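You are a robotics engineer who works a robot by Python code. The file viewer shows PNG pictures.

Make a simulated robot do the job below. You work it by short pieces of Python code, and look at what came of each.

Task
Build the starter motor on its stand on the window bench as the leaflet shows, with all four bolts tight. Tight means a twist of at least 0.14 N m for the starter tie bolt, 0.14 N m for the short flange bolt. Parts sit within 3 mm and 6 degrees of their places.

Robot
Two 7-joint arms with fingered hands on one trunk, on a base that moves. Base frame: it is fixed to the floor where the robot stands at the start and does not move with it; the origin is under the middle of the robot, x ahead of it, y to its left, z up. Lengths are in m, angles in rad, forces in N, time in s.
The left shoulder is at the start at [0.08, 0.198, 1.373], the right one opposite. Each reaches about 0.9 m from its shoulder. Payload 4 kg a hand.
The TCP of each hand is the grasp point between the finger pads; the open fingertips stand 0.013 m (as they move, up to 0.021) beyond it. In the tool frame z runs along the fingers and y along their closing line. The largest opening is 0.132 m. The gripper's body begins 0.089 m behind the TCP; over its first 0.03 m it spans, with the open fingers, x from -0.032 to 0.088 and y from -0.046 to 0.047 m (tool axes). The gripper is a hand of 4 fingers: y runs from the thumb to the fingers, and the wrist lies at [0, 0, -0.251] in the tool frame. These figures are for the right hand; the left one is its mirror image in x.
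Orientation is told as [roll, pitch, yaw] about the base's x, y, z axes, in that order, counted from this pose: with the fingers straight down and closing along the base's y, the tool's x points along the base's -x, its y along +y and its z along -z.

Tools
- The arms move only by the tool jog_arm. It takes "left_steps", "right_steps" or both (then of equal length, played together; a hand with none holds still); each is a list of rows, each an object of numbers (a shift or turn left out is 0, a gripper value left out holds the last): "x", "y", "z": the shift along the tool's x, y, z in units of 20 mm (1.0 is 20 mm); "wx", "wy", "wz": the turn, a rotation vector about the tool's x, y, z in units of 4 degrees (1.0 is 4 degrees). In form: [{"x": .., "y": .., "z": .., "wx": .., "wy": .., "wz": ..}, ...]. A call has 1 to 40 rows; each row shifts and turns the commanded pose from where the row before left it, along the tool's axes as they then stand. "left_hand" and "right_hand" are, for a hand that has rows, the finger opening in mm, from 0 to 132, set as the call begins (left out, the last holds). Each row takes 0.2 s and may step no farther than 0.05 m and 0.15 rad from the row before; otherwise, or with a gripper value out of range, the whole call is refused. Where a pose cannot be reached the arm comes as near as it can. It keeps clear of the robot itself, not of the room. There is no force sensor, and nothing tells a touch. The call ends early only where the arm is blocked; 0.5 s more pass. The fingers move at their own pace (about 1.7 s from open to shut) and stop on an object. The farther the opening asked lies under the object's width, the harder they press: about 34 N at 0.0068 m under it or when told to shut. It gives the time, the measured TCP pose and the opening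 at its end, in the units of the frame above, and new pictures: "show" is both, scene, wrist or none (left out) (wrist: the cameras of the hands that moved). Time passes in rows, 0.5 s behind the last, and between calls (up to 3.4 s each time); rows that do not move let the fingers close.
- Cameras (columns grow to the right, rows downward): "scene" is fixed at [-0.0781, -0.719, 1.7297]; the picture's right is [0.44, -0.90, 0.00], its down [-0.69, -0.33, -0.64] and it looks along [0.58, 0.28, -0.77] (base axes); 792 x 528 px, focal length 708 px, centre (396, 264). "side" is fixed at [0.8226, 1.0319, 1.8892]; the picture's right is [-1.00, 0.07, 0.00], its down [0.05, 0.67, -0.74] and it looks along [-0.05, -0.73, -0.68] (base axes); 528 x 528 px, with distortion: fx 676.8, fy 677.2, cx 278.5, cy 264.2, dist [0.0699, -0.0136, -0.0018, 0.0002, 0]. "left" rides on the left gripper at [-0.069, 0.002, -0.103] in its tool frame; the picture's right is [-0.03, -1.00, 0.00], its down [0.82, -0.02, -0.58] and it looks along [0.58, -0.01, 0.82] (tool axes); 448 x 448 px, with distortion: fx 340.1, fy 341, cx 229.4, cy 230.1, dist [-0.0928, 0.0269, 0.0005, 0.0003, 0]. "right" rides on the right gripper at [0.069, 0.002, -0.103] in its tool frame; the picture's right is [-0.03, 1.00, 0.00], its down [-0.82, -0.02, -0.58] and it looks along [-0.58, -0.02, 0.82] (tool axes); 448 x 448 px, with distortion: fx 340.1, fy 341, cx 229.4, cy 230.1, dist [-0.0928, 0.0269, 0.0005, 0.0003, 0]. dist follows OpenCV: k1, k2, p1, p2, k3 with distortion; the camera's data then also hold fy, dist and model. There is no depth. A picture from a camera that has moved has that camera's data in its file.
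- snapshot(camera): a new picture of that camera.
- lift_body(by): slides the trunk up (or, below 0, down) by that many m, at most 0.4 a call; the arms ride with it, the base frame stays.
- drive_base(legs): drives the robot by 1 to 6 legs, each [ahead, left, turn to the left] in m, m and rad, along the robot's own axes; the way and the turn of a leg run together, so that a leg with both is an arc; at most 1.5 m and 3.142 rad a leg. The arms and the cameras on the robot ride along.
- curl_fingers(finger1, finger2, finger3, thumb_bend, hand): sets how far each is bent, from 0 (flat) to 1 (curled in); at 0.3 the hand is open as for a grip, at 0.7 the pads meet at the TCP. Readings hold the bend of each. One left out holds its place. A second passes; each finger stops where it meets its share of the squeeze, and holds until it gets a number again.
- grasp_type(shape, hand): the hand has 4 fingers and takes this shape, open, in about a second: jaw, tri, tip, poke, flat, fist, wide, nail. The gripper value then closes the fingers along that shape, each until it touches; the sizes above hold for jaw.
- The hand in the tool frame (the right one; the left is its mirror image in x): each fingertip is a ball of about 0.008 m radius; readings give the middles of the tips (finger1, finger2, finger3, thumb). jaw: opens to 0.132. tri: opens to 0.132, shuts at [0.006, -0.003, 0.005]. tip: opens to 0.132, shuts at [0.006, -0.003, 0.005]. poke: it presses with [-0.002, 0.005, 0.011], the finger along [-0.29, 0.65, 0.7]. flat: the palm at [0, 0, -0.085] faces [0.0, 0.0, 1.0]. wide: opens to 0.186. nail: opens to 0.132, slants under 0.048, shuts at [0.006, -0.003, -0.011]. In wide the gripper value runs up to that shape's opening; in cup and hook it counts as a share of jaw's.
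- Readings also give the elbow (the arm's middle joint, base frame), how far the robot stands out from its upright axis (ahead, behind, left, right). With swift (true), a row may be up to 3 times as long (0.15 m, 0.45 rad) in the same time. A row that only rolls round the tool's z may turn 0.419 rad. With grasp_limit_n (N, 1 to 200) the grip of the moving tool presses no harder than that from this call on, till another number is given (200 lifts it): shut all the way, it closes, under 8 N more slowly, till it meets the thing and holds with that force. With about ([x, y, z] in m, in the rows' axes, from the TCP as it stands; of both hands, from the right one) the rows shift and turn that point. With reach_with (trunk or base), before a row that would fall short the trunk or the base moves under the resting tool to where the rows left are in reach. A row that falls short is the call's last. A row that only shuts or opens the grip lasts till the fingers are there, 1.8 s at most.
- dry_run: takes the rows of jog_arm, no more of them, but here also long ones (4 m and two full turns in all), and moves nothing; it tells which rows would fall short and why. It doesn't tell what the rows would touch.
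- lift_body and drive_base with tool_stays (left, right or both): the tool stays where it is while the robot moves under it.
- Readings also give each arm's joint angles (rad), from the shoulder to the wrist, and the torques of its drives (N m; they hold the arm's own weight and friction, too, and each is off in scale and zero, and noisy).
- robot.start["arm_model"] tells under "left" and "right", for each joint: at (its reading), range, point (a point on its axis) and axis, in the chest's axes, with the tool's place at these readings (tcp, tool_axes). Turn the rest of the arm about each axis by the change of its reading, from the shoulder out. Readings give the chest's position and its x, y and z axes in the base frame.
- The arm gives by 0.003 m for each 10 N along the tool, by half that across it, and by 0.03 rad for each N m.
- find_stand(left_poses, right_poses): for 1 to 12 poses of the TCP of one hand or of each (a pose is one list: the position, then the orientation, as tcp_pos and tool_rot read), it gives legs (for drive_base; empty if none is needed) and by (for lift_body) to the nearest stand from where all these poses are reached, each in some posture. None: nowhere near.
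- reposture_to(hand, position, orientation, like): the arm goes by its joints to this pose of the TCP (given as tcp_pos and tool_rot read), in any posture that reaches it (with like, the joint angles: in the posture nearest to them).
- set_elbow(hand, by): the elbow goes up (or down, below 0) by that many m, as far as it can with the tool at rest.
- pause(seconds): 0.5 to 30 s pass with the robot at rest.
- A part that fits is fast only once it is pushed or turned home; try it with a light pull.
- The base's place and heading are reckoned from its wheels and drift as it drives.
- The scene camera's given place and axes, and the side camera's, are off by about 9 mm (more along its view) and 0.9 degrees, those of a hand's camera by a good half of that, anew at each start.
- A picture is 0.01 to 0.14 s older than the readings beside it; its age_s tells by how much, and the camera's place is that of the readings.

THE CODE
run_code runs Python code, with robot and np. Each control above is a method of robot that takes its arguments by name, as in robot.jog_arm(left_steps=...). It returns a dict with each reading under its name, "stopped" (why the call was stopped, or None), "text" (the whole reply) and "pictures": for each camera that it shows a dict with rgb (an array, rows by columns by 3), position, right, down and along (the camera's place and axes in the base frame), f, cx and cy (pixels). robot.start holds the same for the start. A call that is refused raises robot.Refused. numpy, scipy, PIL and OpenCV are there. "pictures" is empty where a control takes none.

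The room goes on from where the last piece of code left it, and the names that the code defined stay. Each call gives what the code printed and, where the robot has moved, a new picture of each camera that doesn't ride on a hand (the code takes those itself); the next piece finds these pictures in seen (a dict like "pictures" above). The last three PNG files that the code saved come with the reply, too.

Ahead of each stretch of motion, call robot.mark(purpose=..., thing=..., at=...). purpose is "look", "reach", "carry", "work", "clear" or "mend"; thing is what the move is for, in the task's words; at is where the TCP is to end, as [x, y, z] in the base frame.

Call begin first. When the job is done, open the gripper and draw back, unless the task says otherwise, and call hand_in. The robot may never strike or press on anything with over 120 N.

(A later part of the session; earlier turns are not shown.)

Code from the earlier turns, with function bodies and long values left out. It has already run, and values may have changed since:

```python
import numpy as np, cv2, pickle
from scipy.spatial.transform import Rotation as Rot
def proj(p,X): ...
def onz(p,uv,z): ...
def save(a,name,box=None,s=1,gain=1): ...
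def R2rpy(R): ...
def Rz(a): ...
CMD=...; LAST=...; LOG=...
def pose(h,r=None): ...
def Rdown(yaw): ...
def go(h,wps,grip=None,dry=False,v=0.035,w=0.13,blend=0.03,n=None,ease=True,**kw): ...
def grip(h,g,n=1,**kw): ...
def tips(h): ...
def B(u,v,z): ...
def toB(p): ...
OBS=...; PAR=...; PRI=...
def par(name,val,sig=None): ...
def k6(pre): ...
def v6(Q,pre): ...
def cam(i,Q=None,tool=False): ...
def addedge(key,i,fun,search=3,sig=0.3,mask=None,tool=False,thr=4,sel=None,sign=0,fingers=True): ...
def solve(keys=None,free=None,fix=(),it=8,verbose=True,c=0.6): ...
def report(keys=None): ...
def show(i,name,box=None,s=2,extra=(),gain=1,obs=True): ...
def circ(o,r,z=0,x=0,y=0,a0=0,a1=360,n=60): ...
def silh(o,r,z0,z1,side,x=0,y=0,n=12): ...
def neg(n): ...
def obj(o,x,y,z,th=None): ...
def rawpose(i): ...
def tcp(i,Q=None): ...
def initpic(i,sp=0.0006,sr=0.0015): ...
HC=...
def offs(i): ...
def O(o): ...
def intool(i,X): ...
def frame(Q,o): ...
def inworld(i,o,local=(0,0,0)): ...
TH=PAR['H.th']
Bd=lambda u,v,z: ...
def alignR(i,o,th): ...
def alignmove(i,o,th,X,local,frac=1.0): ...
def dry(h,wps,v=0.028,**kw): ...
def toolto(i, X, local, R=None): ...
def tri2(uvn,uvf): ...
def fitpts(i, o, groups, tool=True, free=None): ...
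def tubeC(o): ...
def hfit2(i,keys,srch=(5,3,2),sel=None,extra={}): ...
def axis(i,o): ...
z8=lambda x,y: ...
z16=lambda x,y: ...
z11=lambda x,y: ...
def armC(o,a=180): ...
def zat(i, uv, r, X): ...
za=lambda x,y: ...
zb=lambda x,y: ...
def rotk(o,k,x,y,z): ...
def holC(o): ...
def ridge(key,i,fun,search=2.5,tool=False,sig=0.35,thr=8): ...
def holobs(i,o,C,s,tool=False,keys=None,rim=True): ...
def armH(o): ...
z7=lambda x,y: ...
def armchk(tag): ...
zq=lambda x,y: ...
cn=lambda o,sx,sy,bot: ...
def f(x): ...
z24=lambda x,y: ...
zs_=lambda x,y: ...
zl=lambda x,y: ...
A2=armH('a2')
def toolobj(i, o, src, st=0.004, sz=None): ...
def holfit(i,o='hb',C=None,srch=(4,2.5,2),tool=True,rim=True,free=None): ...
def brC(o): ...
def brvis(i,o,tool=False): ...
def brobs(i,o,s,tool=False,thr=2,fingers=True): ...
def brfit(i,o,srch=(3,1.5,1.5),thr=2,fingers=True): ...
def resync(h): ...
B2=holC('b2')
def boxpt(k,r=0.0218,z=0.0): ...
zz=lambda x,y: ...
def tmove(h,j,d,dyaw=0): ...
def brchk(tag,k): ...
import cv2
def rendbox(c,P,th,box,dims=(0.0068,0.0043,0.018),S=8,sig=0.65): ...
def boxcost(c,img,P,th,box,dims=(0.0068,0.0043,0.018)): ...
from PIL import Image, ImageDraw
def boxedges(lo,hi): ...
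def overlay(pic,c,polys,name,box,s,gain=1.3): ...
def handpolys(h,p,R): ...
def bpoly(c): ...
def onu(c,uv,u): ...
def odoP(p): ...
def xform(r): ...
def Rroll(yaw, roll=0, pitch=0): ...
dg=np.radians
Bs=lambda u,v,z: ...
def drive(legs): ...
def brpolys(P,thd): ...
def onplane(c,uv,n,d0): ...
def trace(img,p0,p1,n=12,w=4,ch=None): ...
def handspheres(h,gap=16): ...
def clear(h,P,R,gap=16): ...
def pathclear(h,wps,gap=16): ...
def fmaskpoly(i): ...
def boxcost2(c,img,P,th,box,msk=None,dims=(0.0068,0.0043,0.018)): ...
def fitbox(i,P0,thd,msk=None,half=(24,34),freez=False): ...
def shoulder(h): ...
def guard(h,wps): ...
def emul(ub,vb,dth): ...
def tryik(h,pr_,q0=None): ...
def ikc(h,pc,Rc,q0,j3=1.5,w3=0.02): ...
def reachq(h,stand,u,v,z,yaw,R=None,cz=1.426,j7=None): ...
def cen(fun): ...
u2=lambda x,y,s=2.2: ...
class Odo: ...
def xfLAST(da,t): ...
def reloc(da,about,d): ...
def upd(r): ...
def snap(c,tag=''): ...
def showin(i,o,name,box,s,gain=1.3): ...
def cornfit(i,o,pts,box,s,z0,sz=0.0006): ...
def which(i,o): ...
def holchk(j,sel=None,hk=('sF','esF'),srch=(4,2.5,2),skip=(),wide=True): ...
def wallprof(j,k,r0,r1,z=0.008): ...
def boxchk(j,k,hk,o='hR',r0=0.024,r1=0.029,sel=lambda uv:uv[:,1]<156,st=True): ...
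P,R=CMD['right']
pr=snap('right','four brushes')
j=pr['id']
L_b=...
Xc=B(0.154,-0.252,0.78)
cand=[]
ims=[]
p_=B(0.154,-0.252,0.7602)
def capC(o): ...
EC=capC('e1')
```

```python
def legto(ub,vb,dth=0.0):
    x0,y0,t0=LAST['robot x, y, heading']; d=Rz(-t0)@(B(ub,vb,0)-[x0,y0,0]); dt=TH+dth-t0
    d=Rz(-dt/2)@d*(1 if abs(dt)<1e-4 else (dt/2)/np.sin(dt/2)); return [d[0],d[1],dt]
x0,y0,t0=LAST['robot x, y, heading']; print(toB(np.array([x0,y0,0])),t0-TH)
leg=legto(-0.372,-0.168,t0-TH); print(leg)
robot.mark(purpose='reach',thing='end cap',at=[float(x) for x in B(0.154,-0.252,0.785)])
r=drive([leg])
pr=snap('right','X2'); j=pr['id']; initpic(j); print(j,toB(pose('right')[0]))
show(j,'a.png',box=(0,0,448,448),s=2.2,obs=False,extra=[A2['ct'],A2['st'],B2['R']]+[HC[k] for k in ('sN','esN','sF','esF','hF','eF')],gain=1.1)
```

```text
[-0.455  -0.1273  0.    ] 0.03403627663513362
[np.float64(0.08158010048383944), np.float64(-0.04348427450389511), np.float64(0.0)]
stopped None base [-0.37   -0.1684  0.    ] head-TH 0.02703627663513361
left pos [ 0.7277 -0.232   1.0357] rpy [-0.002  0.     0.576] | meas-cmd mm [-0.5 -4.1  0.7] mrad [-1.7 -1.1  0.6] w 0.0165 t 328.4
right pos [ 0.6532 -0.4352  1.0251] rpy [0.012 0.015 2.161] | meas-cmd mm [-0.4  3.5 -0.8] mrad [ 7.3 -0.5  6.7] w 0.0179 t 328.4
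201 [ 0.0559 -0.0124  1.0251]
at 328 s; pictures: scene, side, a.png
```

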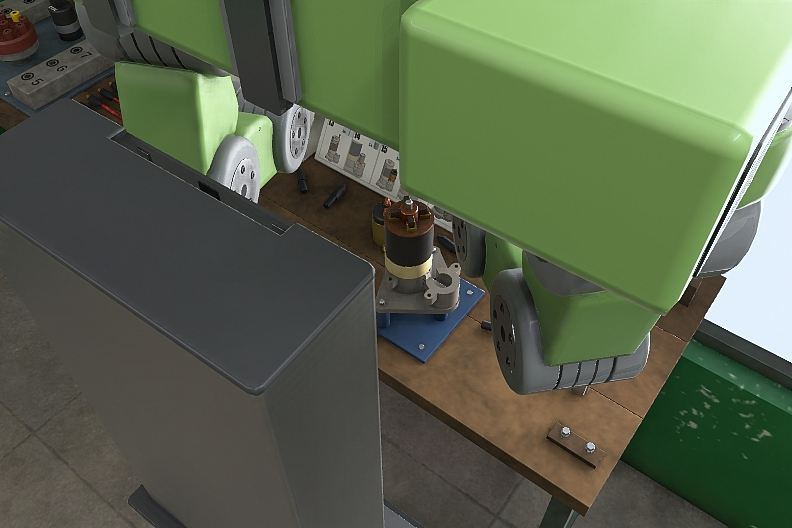

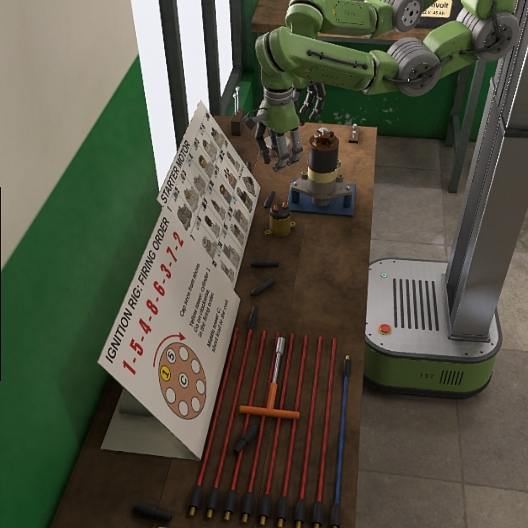

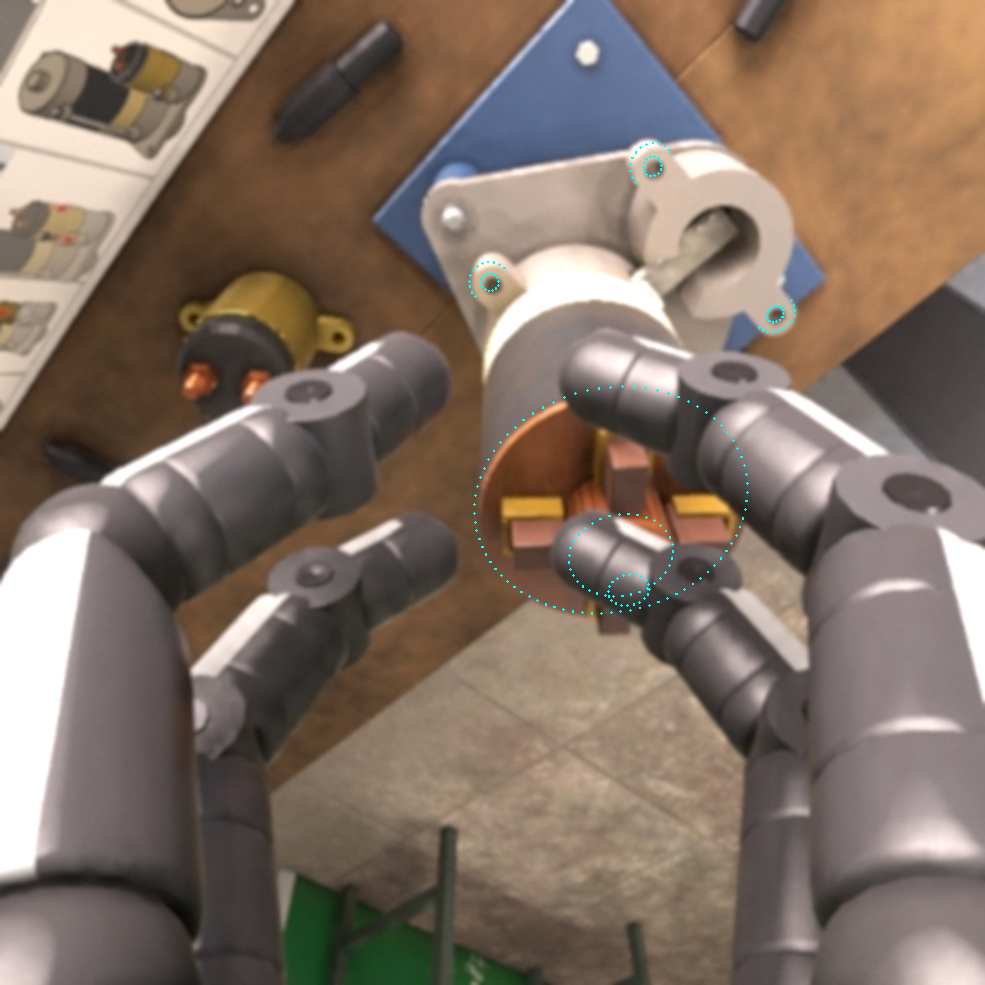

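```python
def wide(j,keys,sel=None,extra={},sp=0.004,sy=0.01,srch=(5,3,2)):
    initpic(j)
    for n,s_ in zip(k6('p%d'%j),[sp,sp,0.001,0.0015,0.0015,sy]): PRI[n]=(0.0,s_)
    hfit2(j,keys,srch=srch,sel=sel,extra=extra)
wide(j,['sN','esN','sF','esF','hF','eF','r3','r4','lF1','lF-1'],sel=lambda uv:uv[:,1]<156,extra={'b2R':B2['R']})
tp,tR=tcp(j); rp,rR=rawpose(j)[:2]; print('fit - raw',(tp-rp)*1000,Rot.from_matrix(tR@rR.T).as_rotvec()*1000)
reloc(0.0,rp,(tp-rp)-[0.0008,0.0003,0])
resync('right'); resync('left')
Rc=Rdown(TH+dg(136)); Gc=O('e1')+[0,0,0.030-0.013+0.005]
wr=[(B(0.10,-0.13,1.02),Rc),(Gc+[0,0,0.12]+Bd(0,10,0),Rc),(Gc+[0,0,0.045],Rc)]
guard('right',wr); dry('right',wr+[(Gc,Rc)])
r=go('right',wr,grip=92,v=0.033,blend=0.04,grasp_limit_n=25)
pr=snap('right','hover cap'); i=pr['id']; initpic(i); tips('right')
show(i,'a.png',box=(0,0,448,448),s=2.2,obs=False,extra=list(EC.values()),gain=1.1)
```

```text
sN@201:0.64/14 esN@201:0.07/12 sF@201:0.27/14 esF@201:0.42/10 hF@201:0.53/14 eF@201:0.17/12 r3@201:0.16/29 r4@201:0.15/30 lF1@201:0.22/5 lF-1@201:0.08/6 b2R@201:0.54/23
corr [ 3.0034 -0.8107 -0.0534  0.4871  6.7289 -2.6269] off [ 2.7999  1.3584 -0.9206] [9.1106 6.1282 3.7734]
fit - raw [ 3.0034 -0.8107 -0.0534] [ 0.4871  6.7289 -2.6269]
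ODO {'a': 0.018, 't': array([-0.0015, -0.0057,  0.    ])}
guard (r,dz,margin) [(0.441, -0.412, 0.092), (0.445, -0.53, 0.096), (0.442, -0.605, 0.149)]
20 every row is in reach
right pos [ 0.6997 -0.6867  0.83  ] rpy [-0.005 -0.006  2.169] | meas-cmd mm [-1.2  2.9  2.8] mrad [ 7.8 -0.7 -1.6] w 0.0905 t 331.9
tips [[17.8, 53.1, 5.3], [-17.7, 54.2, 6.1], [-17.6, -54.1, 4.7], [17.9, -54.0, 5.7]] [0.42, 0.42, 0.42, 0.43] jaw
at 332 s; pictures: scene, side, a.png
```

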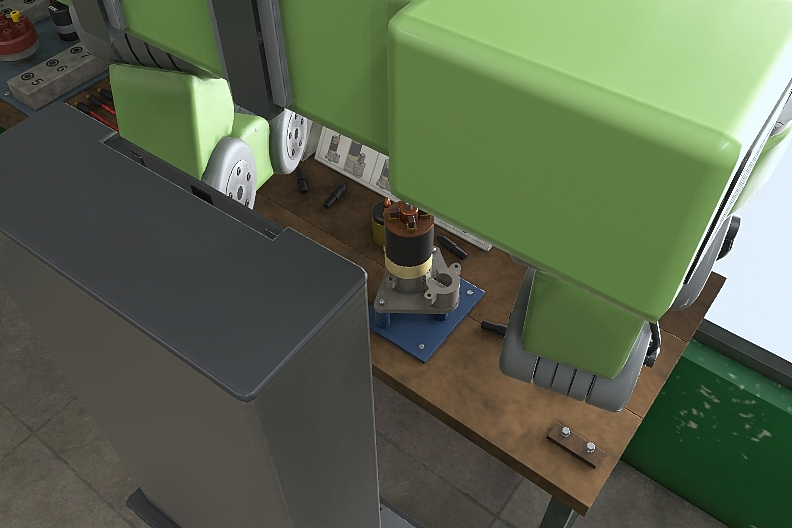

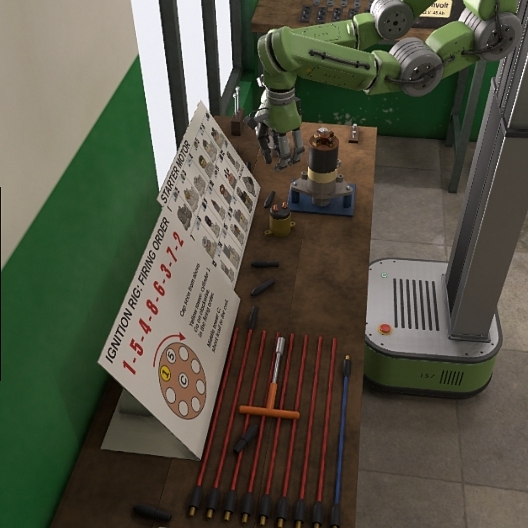

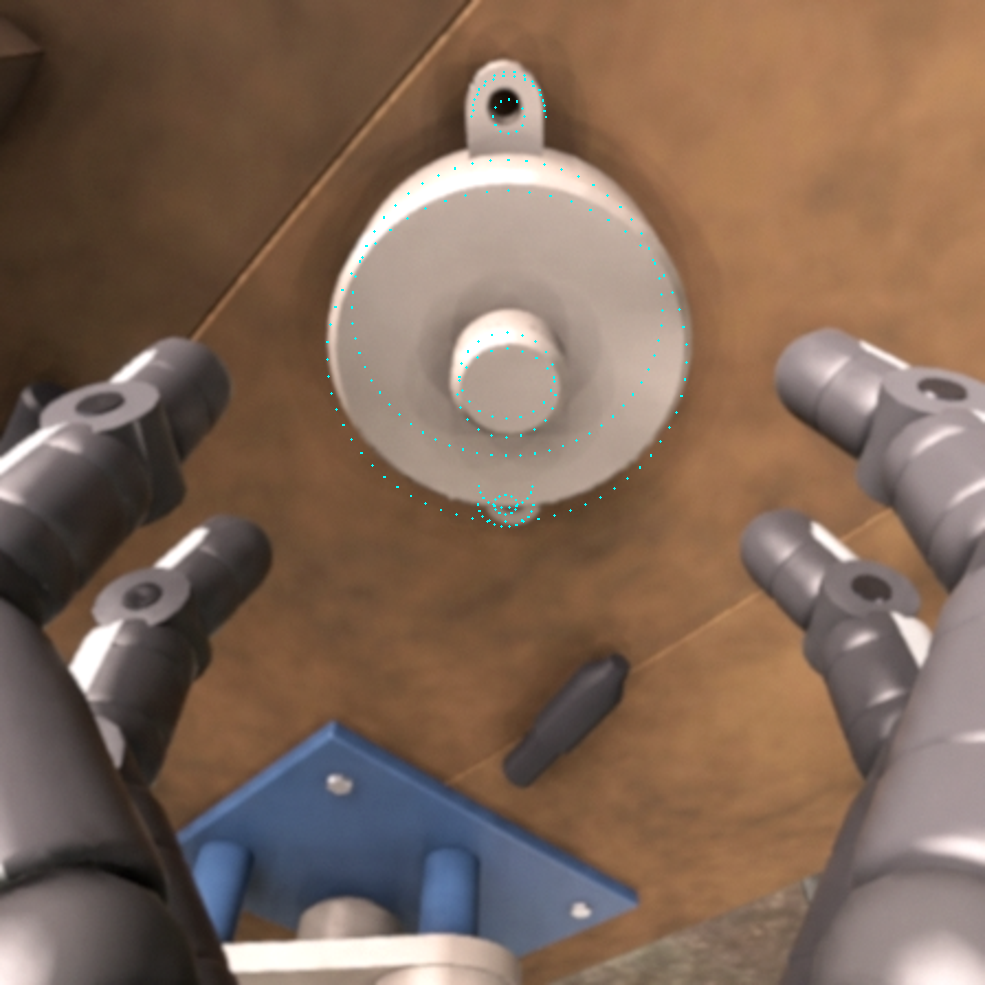

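```python
par('E.Rt',0.0362); par('E.rbt',0.0102); PAR['E.he']=0.011; PAR['E.hb']=0.040; PRI['E.d']=(0.048,0.0001)
def capC(o,a=0):
    C={'top':circ(o,'E.Rt','E.h',n=60),'boss':circ(o,'E.rbt','E.hb',n=24),'bot1':circ(o,'E.R',0,a0=a+15,a1=a+50,n=10),'bot2':circ(o,'E.R',0,a0=a-50,a1=a-15,n=10),'s1':silh(o,'E.R',0.012,0.026,1,n=6),'s2':silh(o,'E.R',0.012,0.026,-1,n=6)}
    for s,nm in ((1,'P'),(-1,'M')):
        x='E.d' if s>0 else neg('E.d')
        C['h'+nm]=circ(o,'E.rh','E.he',x=x,n=16); C['e'+nm]=circ(o,'E.re','E.he',x=x,a0=-80+90*(1-s),a1=80+90*(1-s),n=14)
    return C
p_=O('e1'); obj('e2',*(p_+Bd(2,-2,0)),PAR['e1.th']); PRI['e2.z']=(0.7602,0.0007)
E2=capC('e2')
for s in (6,3,2):
    ks=[]
    for k in ('top','boss','bot1','bot2','s1','s2','hP','eP','eM'):
        if addedge('e2'+k,i,E2[k],search=s if k not in('top','boss','s1','s2') else min(s,3),thr=2): ks.append(('e2'+k,i))
    solve(ks,free=['e2','E'],verbose=False)
report(ks); print({k:round(v*1000,2) for k,v in PAR.items() if k[:2]=='E.' or k[:3]=='e2.'}, toB(O('e2')),np.degrees(PAR['e2.th']-TH))
show(i,'a.png',box=(130,15,330,250),s=4.2,gain=1.1)
```

```text
e2top@202:0.36/56 e2boss@202:0.36/23 e2bot1@202:0.06/10 e2bot2@202:0.28/10 e2s1@202:0.31/6 e2s2@202:0.12/6 e2hP@202:0.67/16 e2eP@202:0.55/14 e2eM@202:0.09/14
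{'E.R': np.float64(38.56), 'E.h': np.float64(29.36), 'E.rb': 10.0, 'E.hb': np.float64(40.82), 'E.he': np.float64(11.17), 'E.re': np.float64(7.35), 'E.rh': np.float64(2.67), 'E.d': np.float64(48.07), 'E.Rt': np.float64(36.48), 'E.rbt': np.float64(9.78), 'e2.x': np.float64(702.02), 'e2.y': np.float64(-692.37), 'e2.z': np.float64(761.09), 'e2.th': np.float64(-956.2)} [ 0.1556 -0.2545  0.7611] -43.15332502647896
at 332 s; pictures: a.png
```

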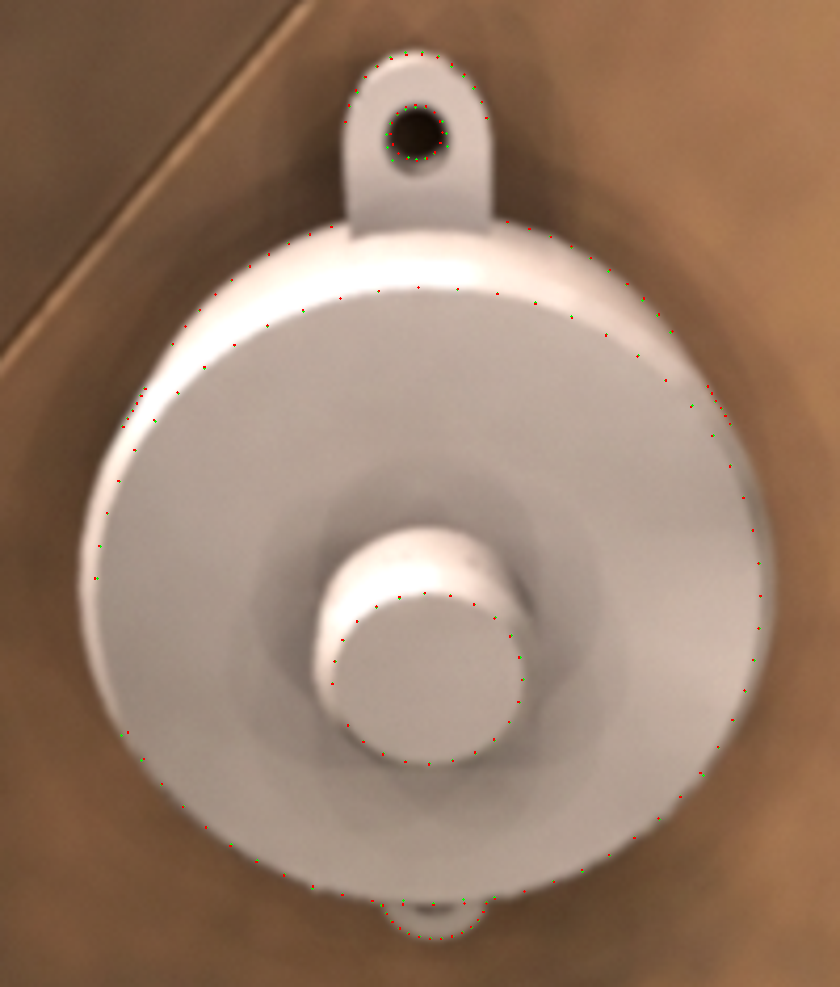

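```python
c=cam(i); bt=onz(c,(23,180),0.768); print('boot end in tool',intool(i,bt)*1000)
th=PAR['e2.th']+np.pi
tp,tR=tcp(i); dR=Rdown(th)@tR.T; R=dR@CMD['right'][1]
P=toolto(i,O('e2')*[1,1,0]+[0,0,0.7602+0.0165],(0,0,0.0053),R); P0_=CMD['right'][0]; print((P-P0_)*1000)
bt2=Rdown(th).T@(bt-O('e2'))*1000; print('boot rel',bt2)
if np.hypot(abs(bt2[0])-18,abs(bt2[1])-54)>25:
    r=go('right',[(P+[0,0,0.028],R),(P,R)],v=0.012,blend=0.005)
    grip('right',0,n=5,grasp_limit_n=25)
    pr=snap('right','cap held'); i=pr['id']; initpic(i); print(LAST['right_joint torques'])
    show(i,'a.png',box=(80,0,380,340),s=3,obs=False,extra=list(E2.values()),gain=1.1)
```

```text
boot end in tool [ -11.128  -116.5365   61.5318]
[  2.3288  -4.9132 -46.9004]
boot rel [ -15.0903 -117.9226   -6.9068]
right pos [ 0.7017 -0.691   0.782 ] rpy [0.002 0.    2.188] | meas-cmd mm [-1.6  3.5  1.7] mrad [6.9 1.5 2. ] w 0.0905 t 333.4
right pos [ 0.7017 -0.6912  0.7817] rpy [0.    0.    2.188] | meas-cmd mm [-1.6  3.3  1.4] mrad [ 8.1 -0.1  2. ] w 0.0625 t 336.0
tips [[17.6, 38.4, 4.4], [-17.3, 38.9, 5.2], [-18.2, -40.2, 4.2], [19.5, -39.3, 5.6]] [0.52, 0.52, 0.51, 0.5]
[0.14, 15.64, 10.25, 5.9, 0.13, 0.09, 0.12]
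at 336 s; pictures: scene, side, a.png
```

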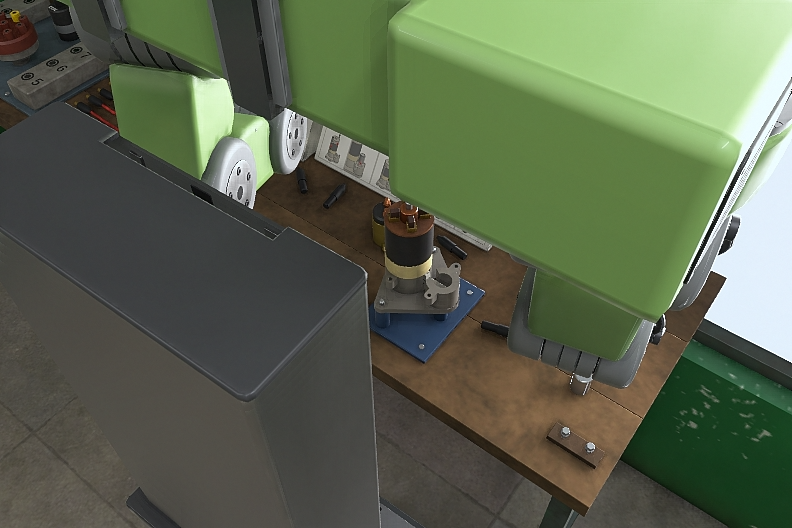

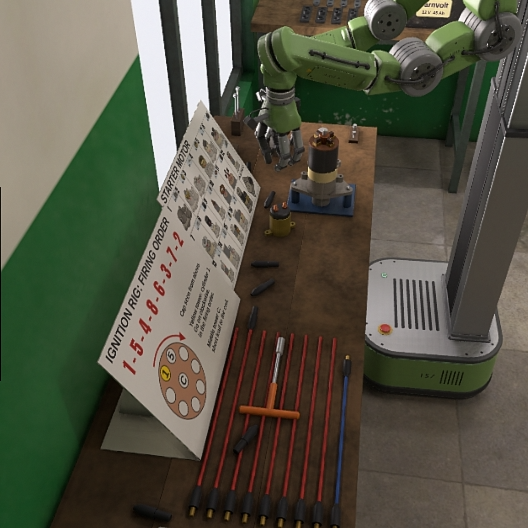

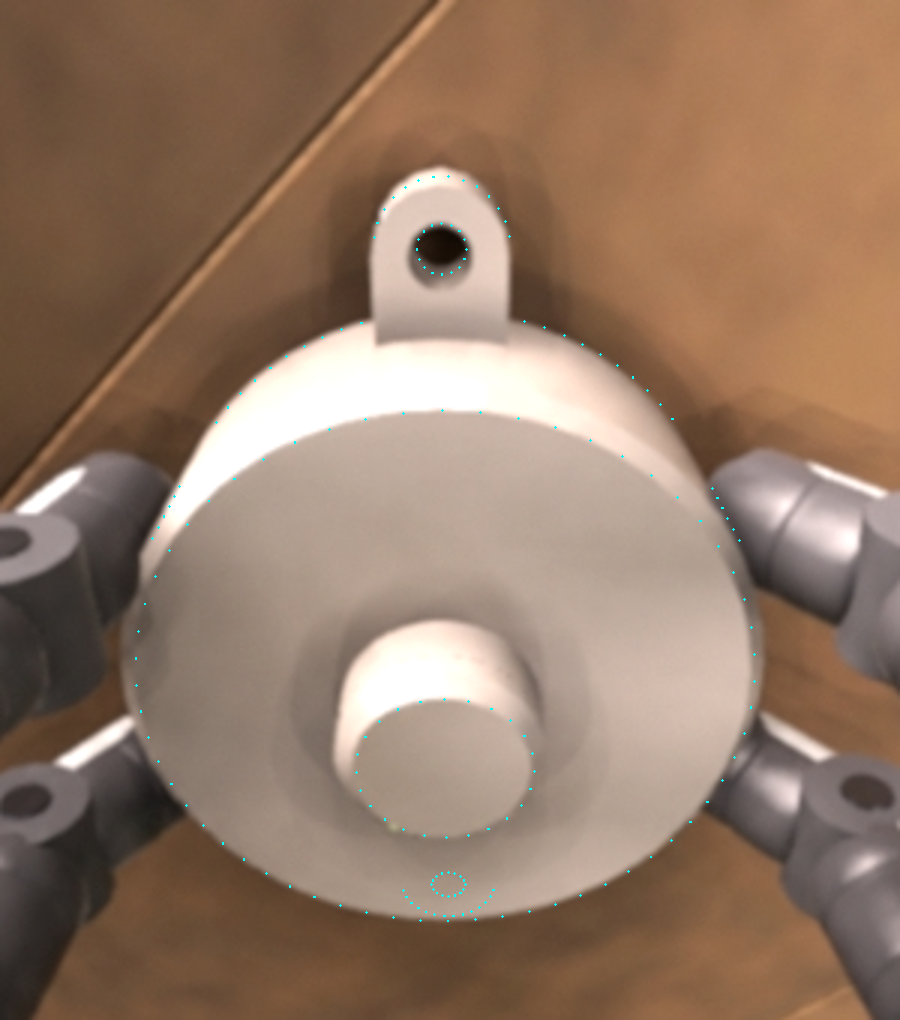

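```python
for k in [('e2hP',202),('e2eP',202)]: OBS.pop(k,None)
PAR['E.he']=0.0125; PAR['E.rh']=0.0032
E2['ebP']=circ('e2','E.re',0,x='E.d',a0=-25,a1=25,n=5)
for s in (3,2,1.5):
    ks=[]
    for ii in (202,203):
        for k in ('top','boss','bot1','bot2','s1','s2','hP','eP')+(('eM',) if ii==202 else ()):
            if addedge('e2'+k,ii,E2[k],search=s if k not in('hP','eP') else 1.8,thr=1.5): ks.append(('e2'+k,ii))
    solve(ks,free=['e2','E','p202','p203'],verbose=False)
report(ks); print({k:float(round(v*1000,2)) for k,v in PAR.items() if k[:2]=='E.' or k[:3]=='e2.'}, toB(O('e2')),np.degrees(PAR['e2.th']-TH))
show(203,'a.png',box=(180,40,280,140),s=8,gain=1.1)
toolobj(203,'hE','e2',st=0.004); print(frame(PAR,'hE'))
```

```text
e2top@202:0.42/56 e2boss@202:0.25/23 e2bot1@202:0.05/10 e2bot2@202:0.28/10 e2s1@202:0.33/6 e2s2@202:0.07/6 e2hP@202:0.30/15 e2eP@202:0.31/11 e2eM@202:0.17/14 e2top@203:0.17/41 e2boss@203:0.14/23 e2bot1@203:0.12/10 e2bot2@203:0.15/10 e2hP@203:0.21/16 e2eP@203:0.64/11
{'E.R': 39.06, 'E.h': 29.33, 'E.rb': 10.0, 'E.hb': 41.1, 'E.he': 11.7, 'E.re': 7.64, 'E.rh': 3.37, 'E.d': 47.95, 'E.Rt': 37.0, 'E.rbt': 9.93, 'e2.x': 701.61, 'e2.y': -691.47, 'e2.z': 759.52, 'e2.th': -959.34} [ 0.155  -0.2537  0.7595] -43.33325935290266
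(array([-0.0011, -0.0009,  0.0222]), array([[ 1.    ,  0.0087,  0.    ],
       [ 0.0087, -1.    ,  0.    ],
       [ 0.    ,  0.    , -1.    ]]))
at 336 s; pictures: a.png
```

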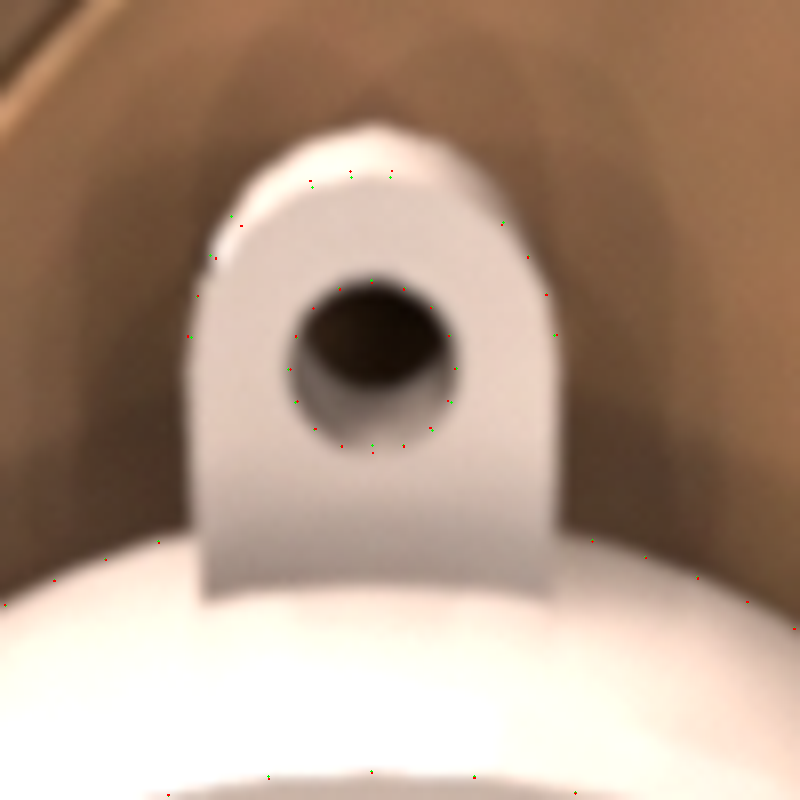

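```python
i=203; p_,Rp_=frame(PAR,'hE'); tp,tR=tcp(i); rvv=Rot.from_matrix(tR.T@frame(PAR,'e2')[1]@Rp_.T).as_rotvec(); PAR['hE.tx']+=rvv[0]; PAR['hE.ty']+=rvv[1]; PRI['hE.tx']=(PAR['hE.tx'],0.004); PRI['hE.ty']=(PAR['hE.ty'],0.004); PRI['hE.z']=(PAR['hE.z'],0.0005)
AX=O('a2')*[1,1,0]
P,R=alignmove(i,'hE',TH,AX+[0,0,1.003],(0,0,0)); print(toB(P),R2rpy(R))
P0_,R0__=CMD['right']
wr=[(P0_+[0,0,0.04],R0__),(B(0.13,-0.21,0.95),Rdown(TH+dg(150))),(P+Bd(50,-85,15),Rdown(TH+dg(170))),(P+[0,0,0.012],R),(P,R)]
guard('right',wr); dry('right',wr)
robot.mark(purpose='carry',thing='end cap onto the motor',at=[float(x) for x in P-[0,0,0.042]])
r=go('right',wr,v=0.026,blend=0.03)
pr=snap('right','cap hover'); j=pr['id']; initpic(j); tips('right')
HE=capC('hE')
def capfit(j):
    for s in (3,1.8):
        ks=[]
        for k in ('top','boss','bot1','bot2','hP','eP'):
            if addedge('hE'+k,j,HE[k],search=s,thr=1.5,tool=True): ks.append(('hE'+k,j))
        solve(ks,free=['hE'],verbose=False)
    report(ks); print({k:float(round(v*1000,2)) for k,v in PAR.items() if k[:3]=='hE.'})
capfit(j)
show(j,'a.png',box=(40,0,448,340),s=2.5,extra=[HC[k] for k in ('sN','esN','sF','esF','hF','eF','r3','r4')],gain=1.0)
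```

```text
[ 0.0031 -0.0022  1.0238] [0.0048 0.0065 2.9433]
guard (r,dz,margin) [(0.447, -0.612, 0.18), (0.435, -0.483, 0.118), (0.43, -0.394, 0.072), (0.456, -0.397, 0.073), (0.456, -0.409, 0.1)]
22 every row is in reach
right pos [ 0.6014 -0.4118  1.0263] rpy [0.    0.011 2.945] | meas-cmd mm [-2.   2.8  2.5] mrad [ 3.8 -5.3  1.7] w 0.0624 t 341.3
tips [[17.6, 38.4, 4.4], [-17.0, 38.1, 5.0], [-18.2, -40.2, 4.2], [19.5, -39.3, 5.6]] [0.52, 0.52, 0.51, 0.5] jaw
hEtop@204:0.21/39 hEboss@204:0.16/22 hEbot1@204:0.16/9 hEbot2@204:0.15/10 hEhP@204:0.40/13 hEeP@204:1.10/13
{'hE.x': -0.92, 'hE.y': -0.92, 'hE.z': 22.32, 'hE.th': 3132.43, 'hE.tx': -3.79, 'hE.ty': 0.4}
at 341 s; pictures: scene, side, a.png
```

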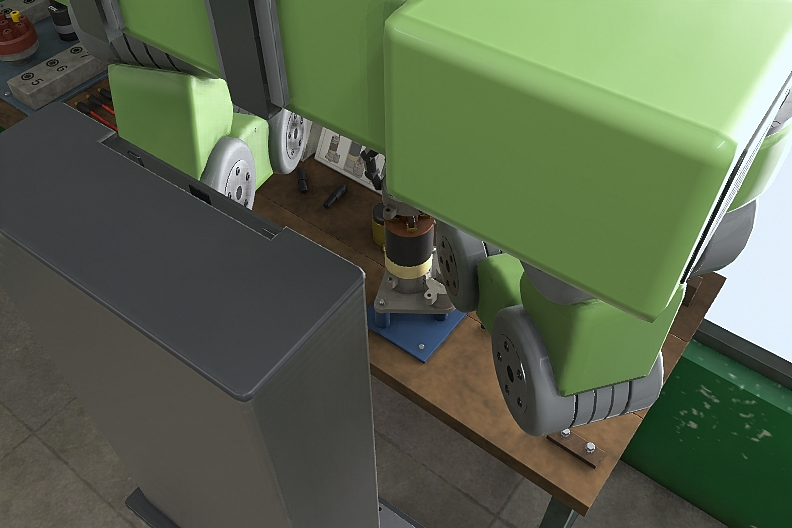

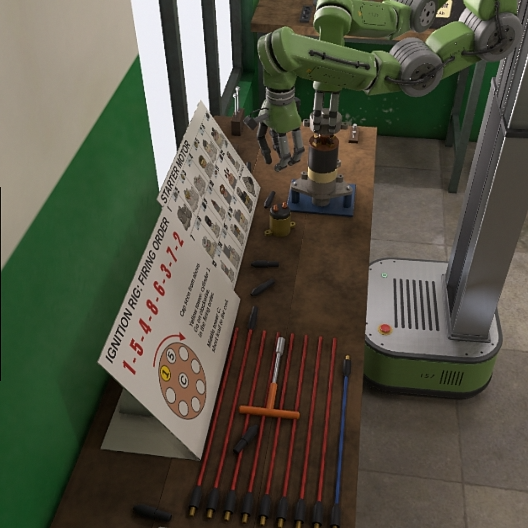

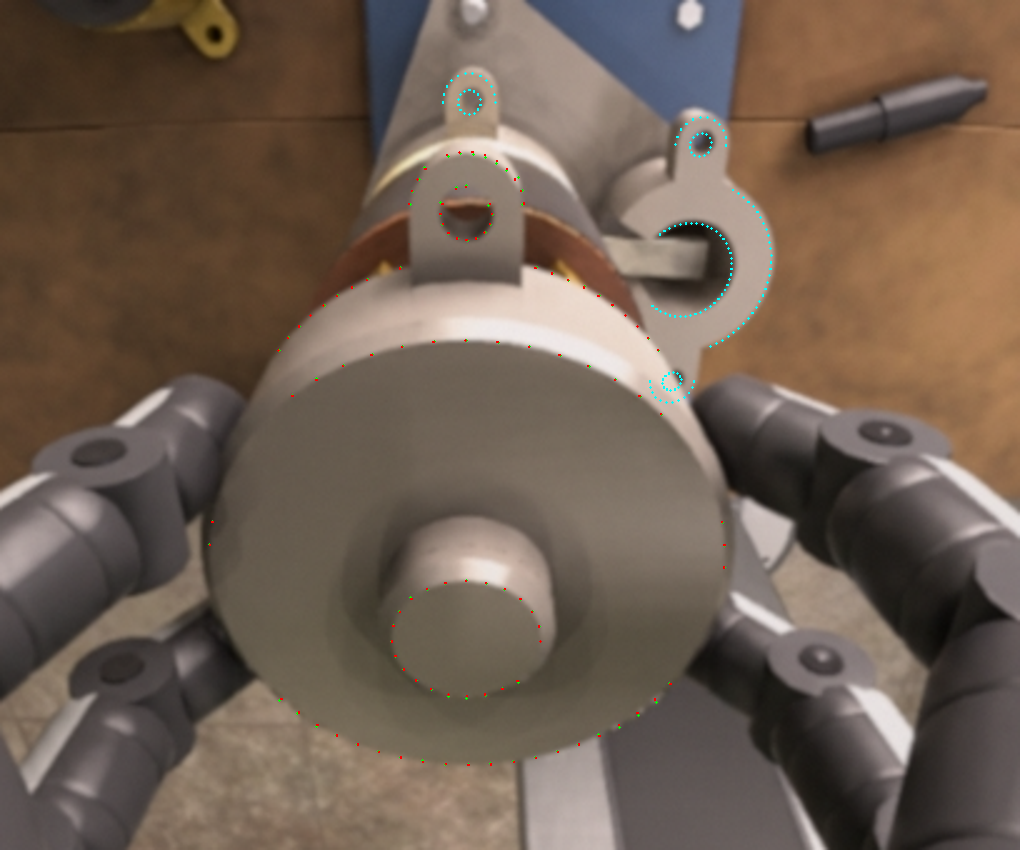

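```python
def capmask(j):
    ct=cam(j,tool=True); m=np.zeros((448,448),np.uint8); p,R=frame(PAR,'hE'); t=np.linspace(0,2*np.pi,48)
    for cx,r_,zs in ((0,PAR['E.R'],(0,PAR['E.h'])),(PAR['E.d'],PAR['E.re'],(0,PAR['E.he'])),(PAR['E.d']-0.007,PAR['E.re'],(0,PAR['E.he']))):
        X_=np.vstack([np.stack([cx+r_*np.cos(t),r_*np.sin(t),z+0*t],1) for z in zs])@R.T+p
        cv2.fillConvexPoly(m,cv2.convexHull(np.array(proj(ct,X_)).astype(np.int32)),1)
    m=cv2.dilate(m,np.ones((5,5),np.uint8)); return lambda uv:(m[np.clip(uv[:,1].astype(int),0,447),np.clip(uv[:,0].astype(int),0,447)]==0)&(uv[:,1]<150)
def capchk(j,rim=True):
    sel=capmask(j); initpic(j)
    for n,s_ in zip(k6('p%d'%j),[0.002,0.002,0.001,0.002,0.002,0.005]): PRI[n]=(0.0,s_)
    for s in (4,2.5,2):
        for k in ('sF','esF','hF','eF','r3','r4','lF1','lF-1'): addedge(k,j,HC[k],search=s,sel=sel,thr=2)
        if rim: addedge('b2R',j,circ('b2','B.R',n=240),search=s,sel=sel,thr=2)
        ks=[q for q in OBS if q[1]==j and not OBS[q]['tool']]; solve(ks,free=['p%d'%j],verbose=False)
    report(ks); print('corr',v6(PAR,'p%d'%j)*1000,'off',offs(j)[0]*1000,offs(j)[1]*1000)
    print('cap bottom',toB(inworld(j,'hE'))*1000,'axis',axis(j,'hE'),'ear',toB(inworld(j,'hE',(0.048,0,0.012)))*1000,'rot err',Rot.from_matrix(alignR(j,'hE',TH)).as_rotvec()*1000)
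capchk(j); print(toB(O('a2'))*1000,toB(O('b2'))*1000)
show(j,'a.png',box=(150,10,360,170),s=4.8,gain=1.2)
```

```text
sF@204:0.55/14 esF@204:0.31/10 hF@204:0.46/14 eF@204:0.68/12 r3@204:0.08/30 r4@204:0.13/35 lF1@204:0.42/6 lF-1@204:0.20/6 b2R@204:0.70/49
corr [ 0.5691  0.6659  0.2447  2.0014  6.867  -0.2219] off [-1.8041  2.0461  3.1764] [7.2978 1.6513 1.6137]
cap bottom [   0.0308    0.3998 1004.6307] axis [-0.0039  0.0017  1.    ] ear [  47.9836    0.2843 1016.8174] rot err [2.4603 3.4648 2.8378]
[ -0.0629  -0.0067 981.0217] [ -0.0184  -0.1744 960.8049]
at 341 s; pictures: a.png
```

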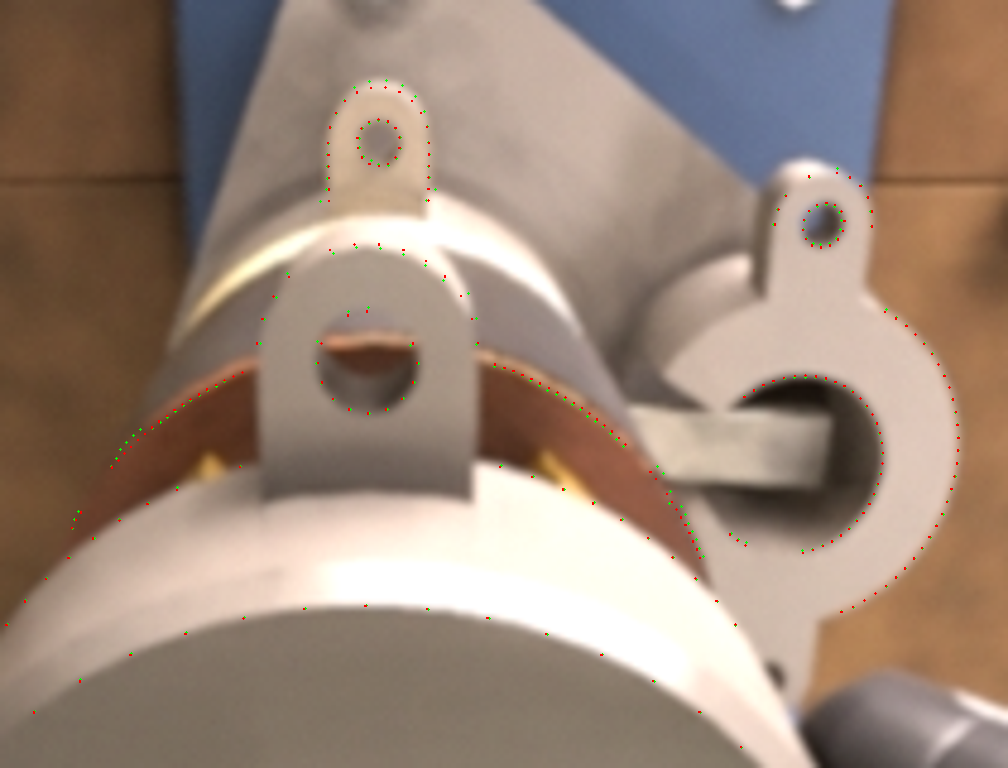

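```python
print(LAST['right_joint torques'])
P,R=alignmove(j,'hE',TH,AX+[0,0,0.974],(0,0,0),frac=0.7)
r=go('right',[(P+[0,0,0.022],R),(P,R)],v=0.006,blend=0.003); print(LAST['right_joint torques'])
pr=snap('right','cap low'); j=pr['id']; initpic(j); capfit(j); capchk(j)
show(j,'a.png',box=(130,10,380,180),s=4,gain=1.2)
```

```text
[-0.06, 14.24, 12.22, 6.81, 0.09, 0.08, 0.09]
right pos [ 0.6008 -0.4122  0.9958] rpy [-0.007  0.006  2.943] | meas-cmd mm [-2.5  2.8  2.7] mrad [ 9.9 -4.2 -2.2] w 0.0624 t 343.2
[0.01, 14.33, 12.19, 6.52, 0.16, 0.04, 0.12]
hEtop@205:0.19/35 hEboss@205:0.23/22 hEbot1@205:0.22/10 hEbot2@205:0.20/10 hEhP@205:0.68/16 hEeP@205:1.31/14
{'hE.x': -0.81, 'hE.y': -0.89, 'hE.z': 22.52, 'hE.th': 3133.27, 'hE.tx': -3.62, 'hE.ty': 6.14}
sF@205:0.50/14 esF@205:0.25/10 hF@205:0.11/14 eF@205:0.42/11 r3@205:0.12/28 r4@205:0.09/34 lF1@205:0.07/5 lF-1@205:0.39/6 b2R@205:0.18/34
corr [ 0.3703  0.2594  0.8907  2.7474  7.7456 -0.1633] off [-2.0392  2.1239  3.9684] [13.6263  3.3419 -1.5022]
cap bottom [ -0.2624   0.1235 974.5988] axis [-0.004  -0.0055  1.    ] ear [ 47.6892  -0.094  986.7886] rot err [-4.629   5.0066  3.136 ]
at 343 s; pictures: scene, side, a.png
```

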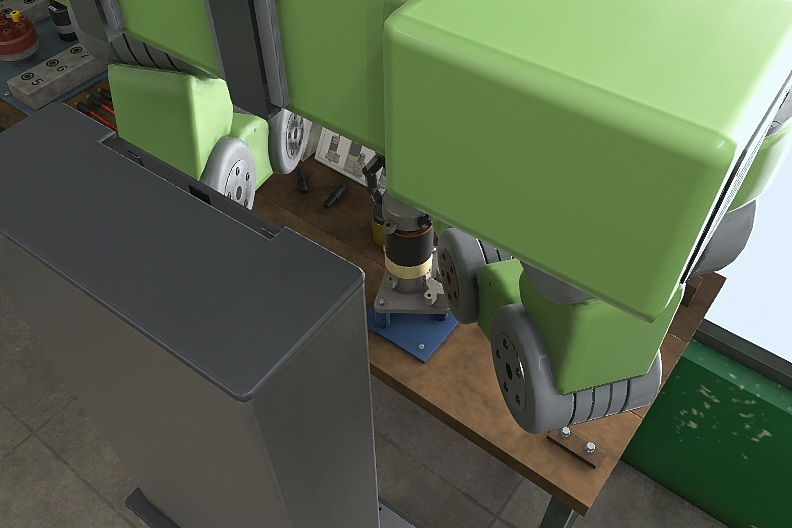

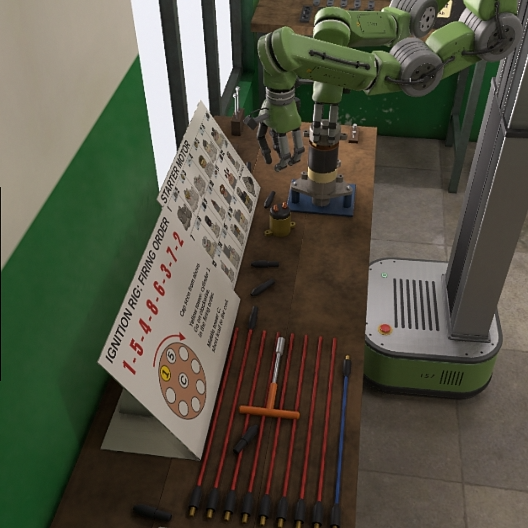

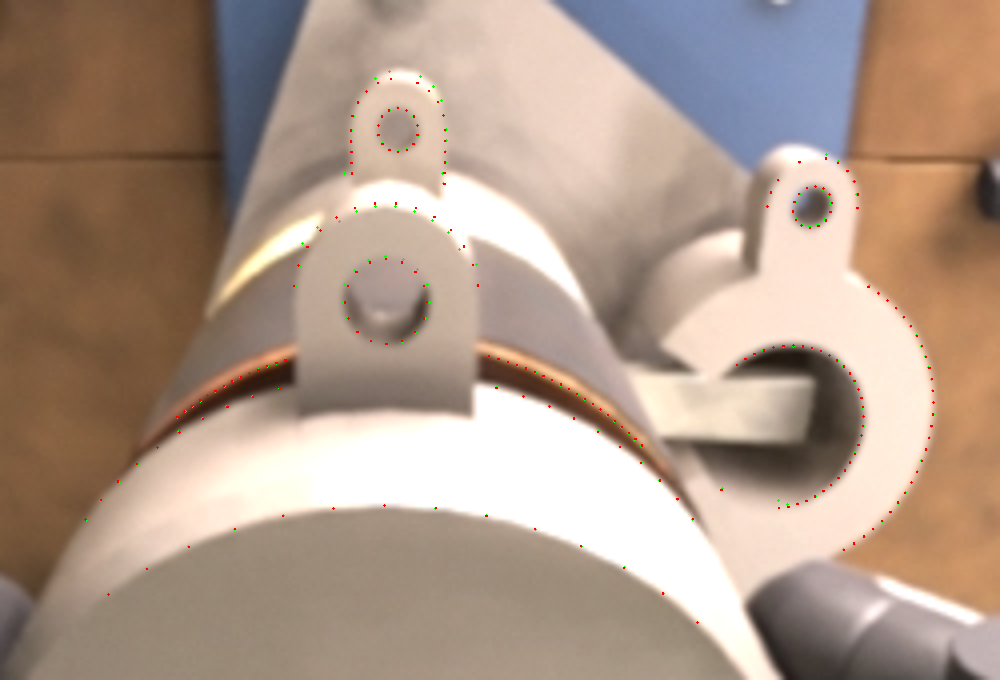

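```python
P,R=alignmove(j,'hE',TH,AX+[0,0,0.9607],(0,0,0),frac=0.7)
r=go('right',[(P+[0,0,0.011],R),(P,R)],v=0.0025,blend=0.002); print(LAST['right_joint torques'])
pr=snap('right','cap down'); j=pr['id']; initpic(j); capfit(j); capchk(j,rim=False)
show(j,'a.png',box=(130,10,380,180),s=4,gain=1.2,obs=False)
b=snap('side','cap down'); save(b['rgb'],'b.png',box=(285,100,365,200),s=8,gain=1.5)
a=snap('scene','cap down'); save(a['rgb'],'c.png',box=(370,190,460,300),s=7,gain=1.6)
```

```text
right pos [ 0.6014 -0.4123  0.9825] rpy [-0.004 -0.002  2.944] | meas-cmd mm [-2.1  2.8  3.3] mrad [11.8  0.7 -3.5] w 0.0626 t 345.3
[0.26, 15.48, 12.07, 6.75, 0.16, 0.1, 0.05]
hEtop@206:0.19/39 hEboss@206:0.17/23 hEbot1@206:0.56/10 hEbot2@206:0.90/10 hEhP@206:0.67/16 hEeP@206:1.81/13
{'hE.x': -0.74, 'hE.y': -0.81, 'hE.z': 22.38, 'hE.th': 3136.94, 'hE.tx': -3.88, 'hE.ty': 8.22}
sF@206:0.50/14 esF@206:0.15/10 hF@206:0.14/14 eF@206:0.62/10 r3@206:0.08/26 r4@206:0.10/33 lF1@206:0.19/4 lF-1@206:0.36/5
corr [-0.8951  0.9609  1.7042 -0.7101  0.4053 -0.9488] off [-2.7821  2.3844  5.1116] [10.2028  1.6407 -3.2823]
cap bottom [ -0.7228  -0.0449 961.982 ] axis [-0.0056  0.0016  1.    ] ear [ 47.2088   0.0225 974.2522] rot err [ 2.6916  5.1969 -1.0046]
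at 345 s; pictures: scene, side, a.png, b.png, c.png
```

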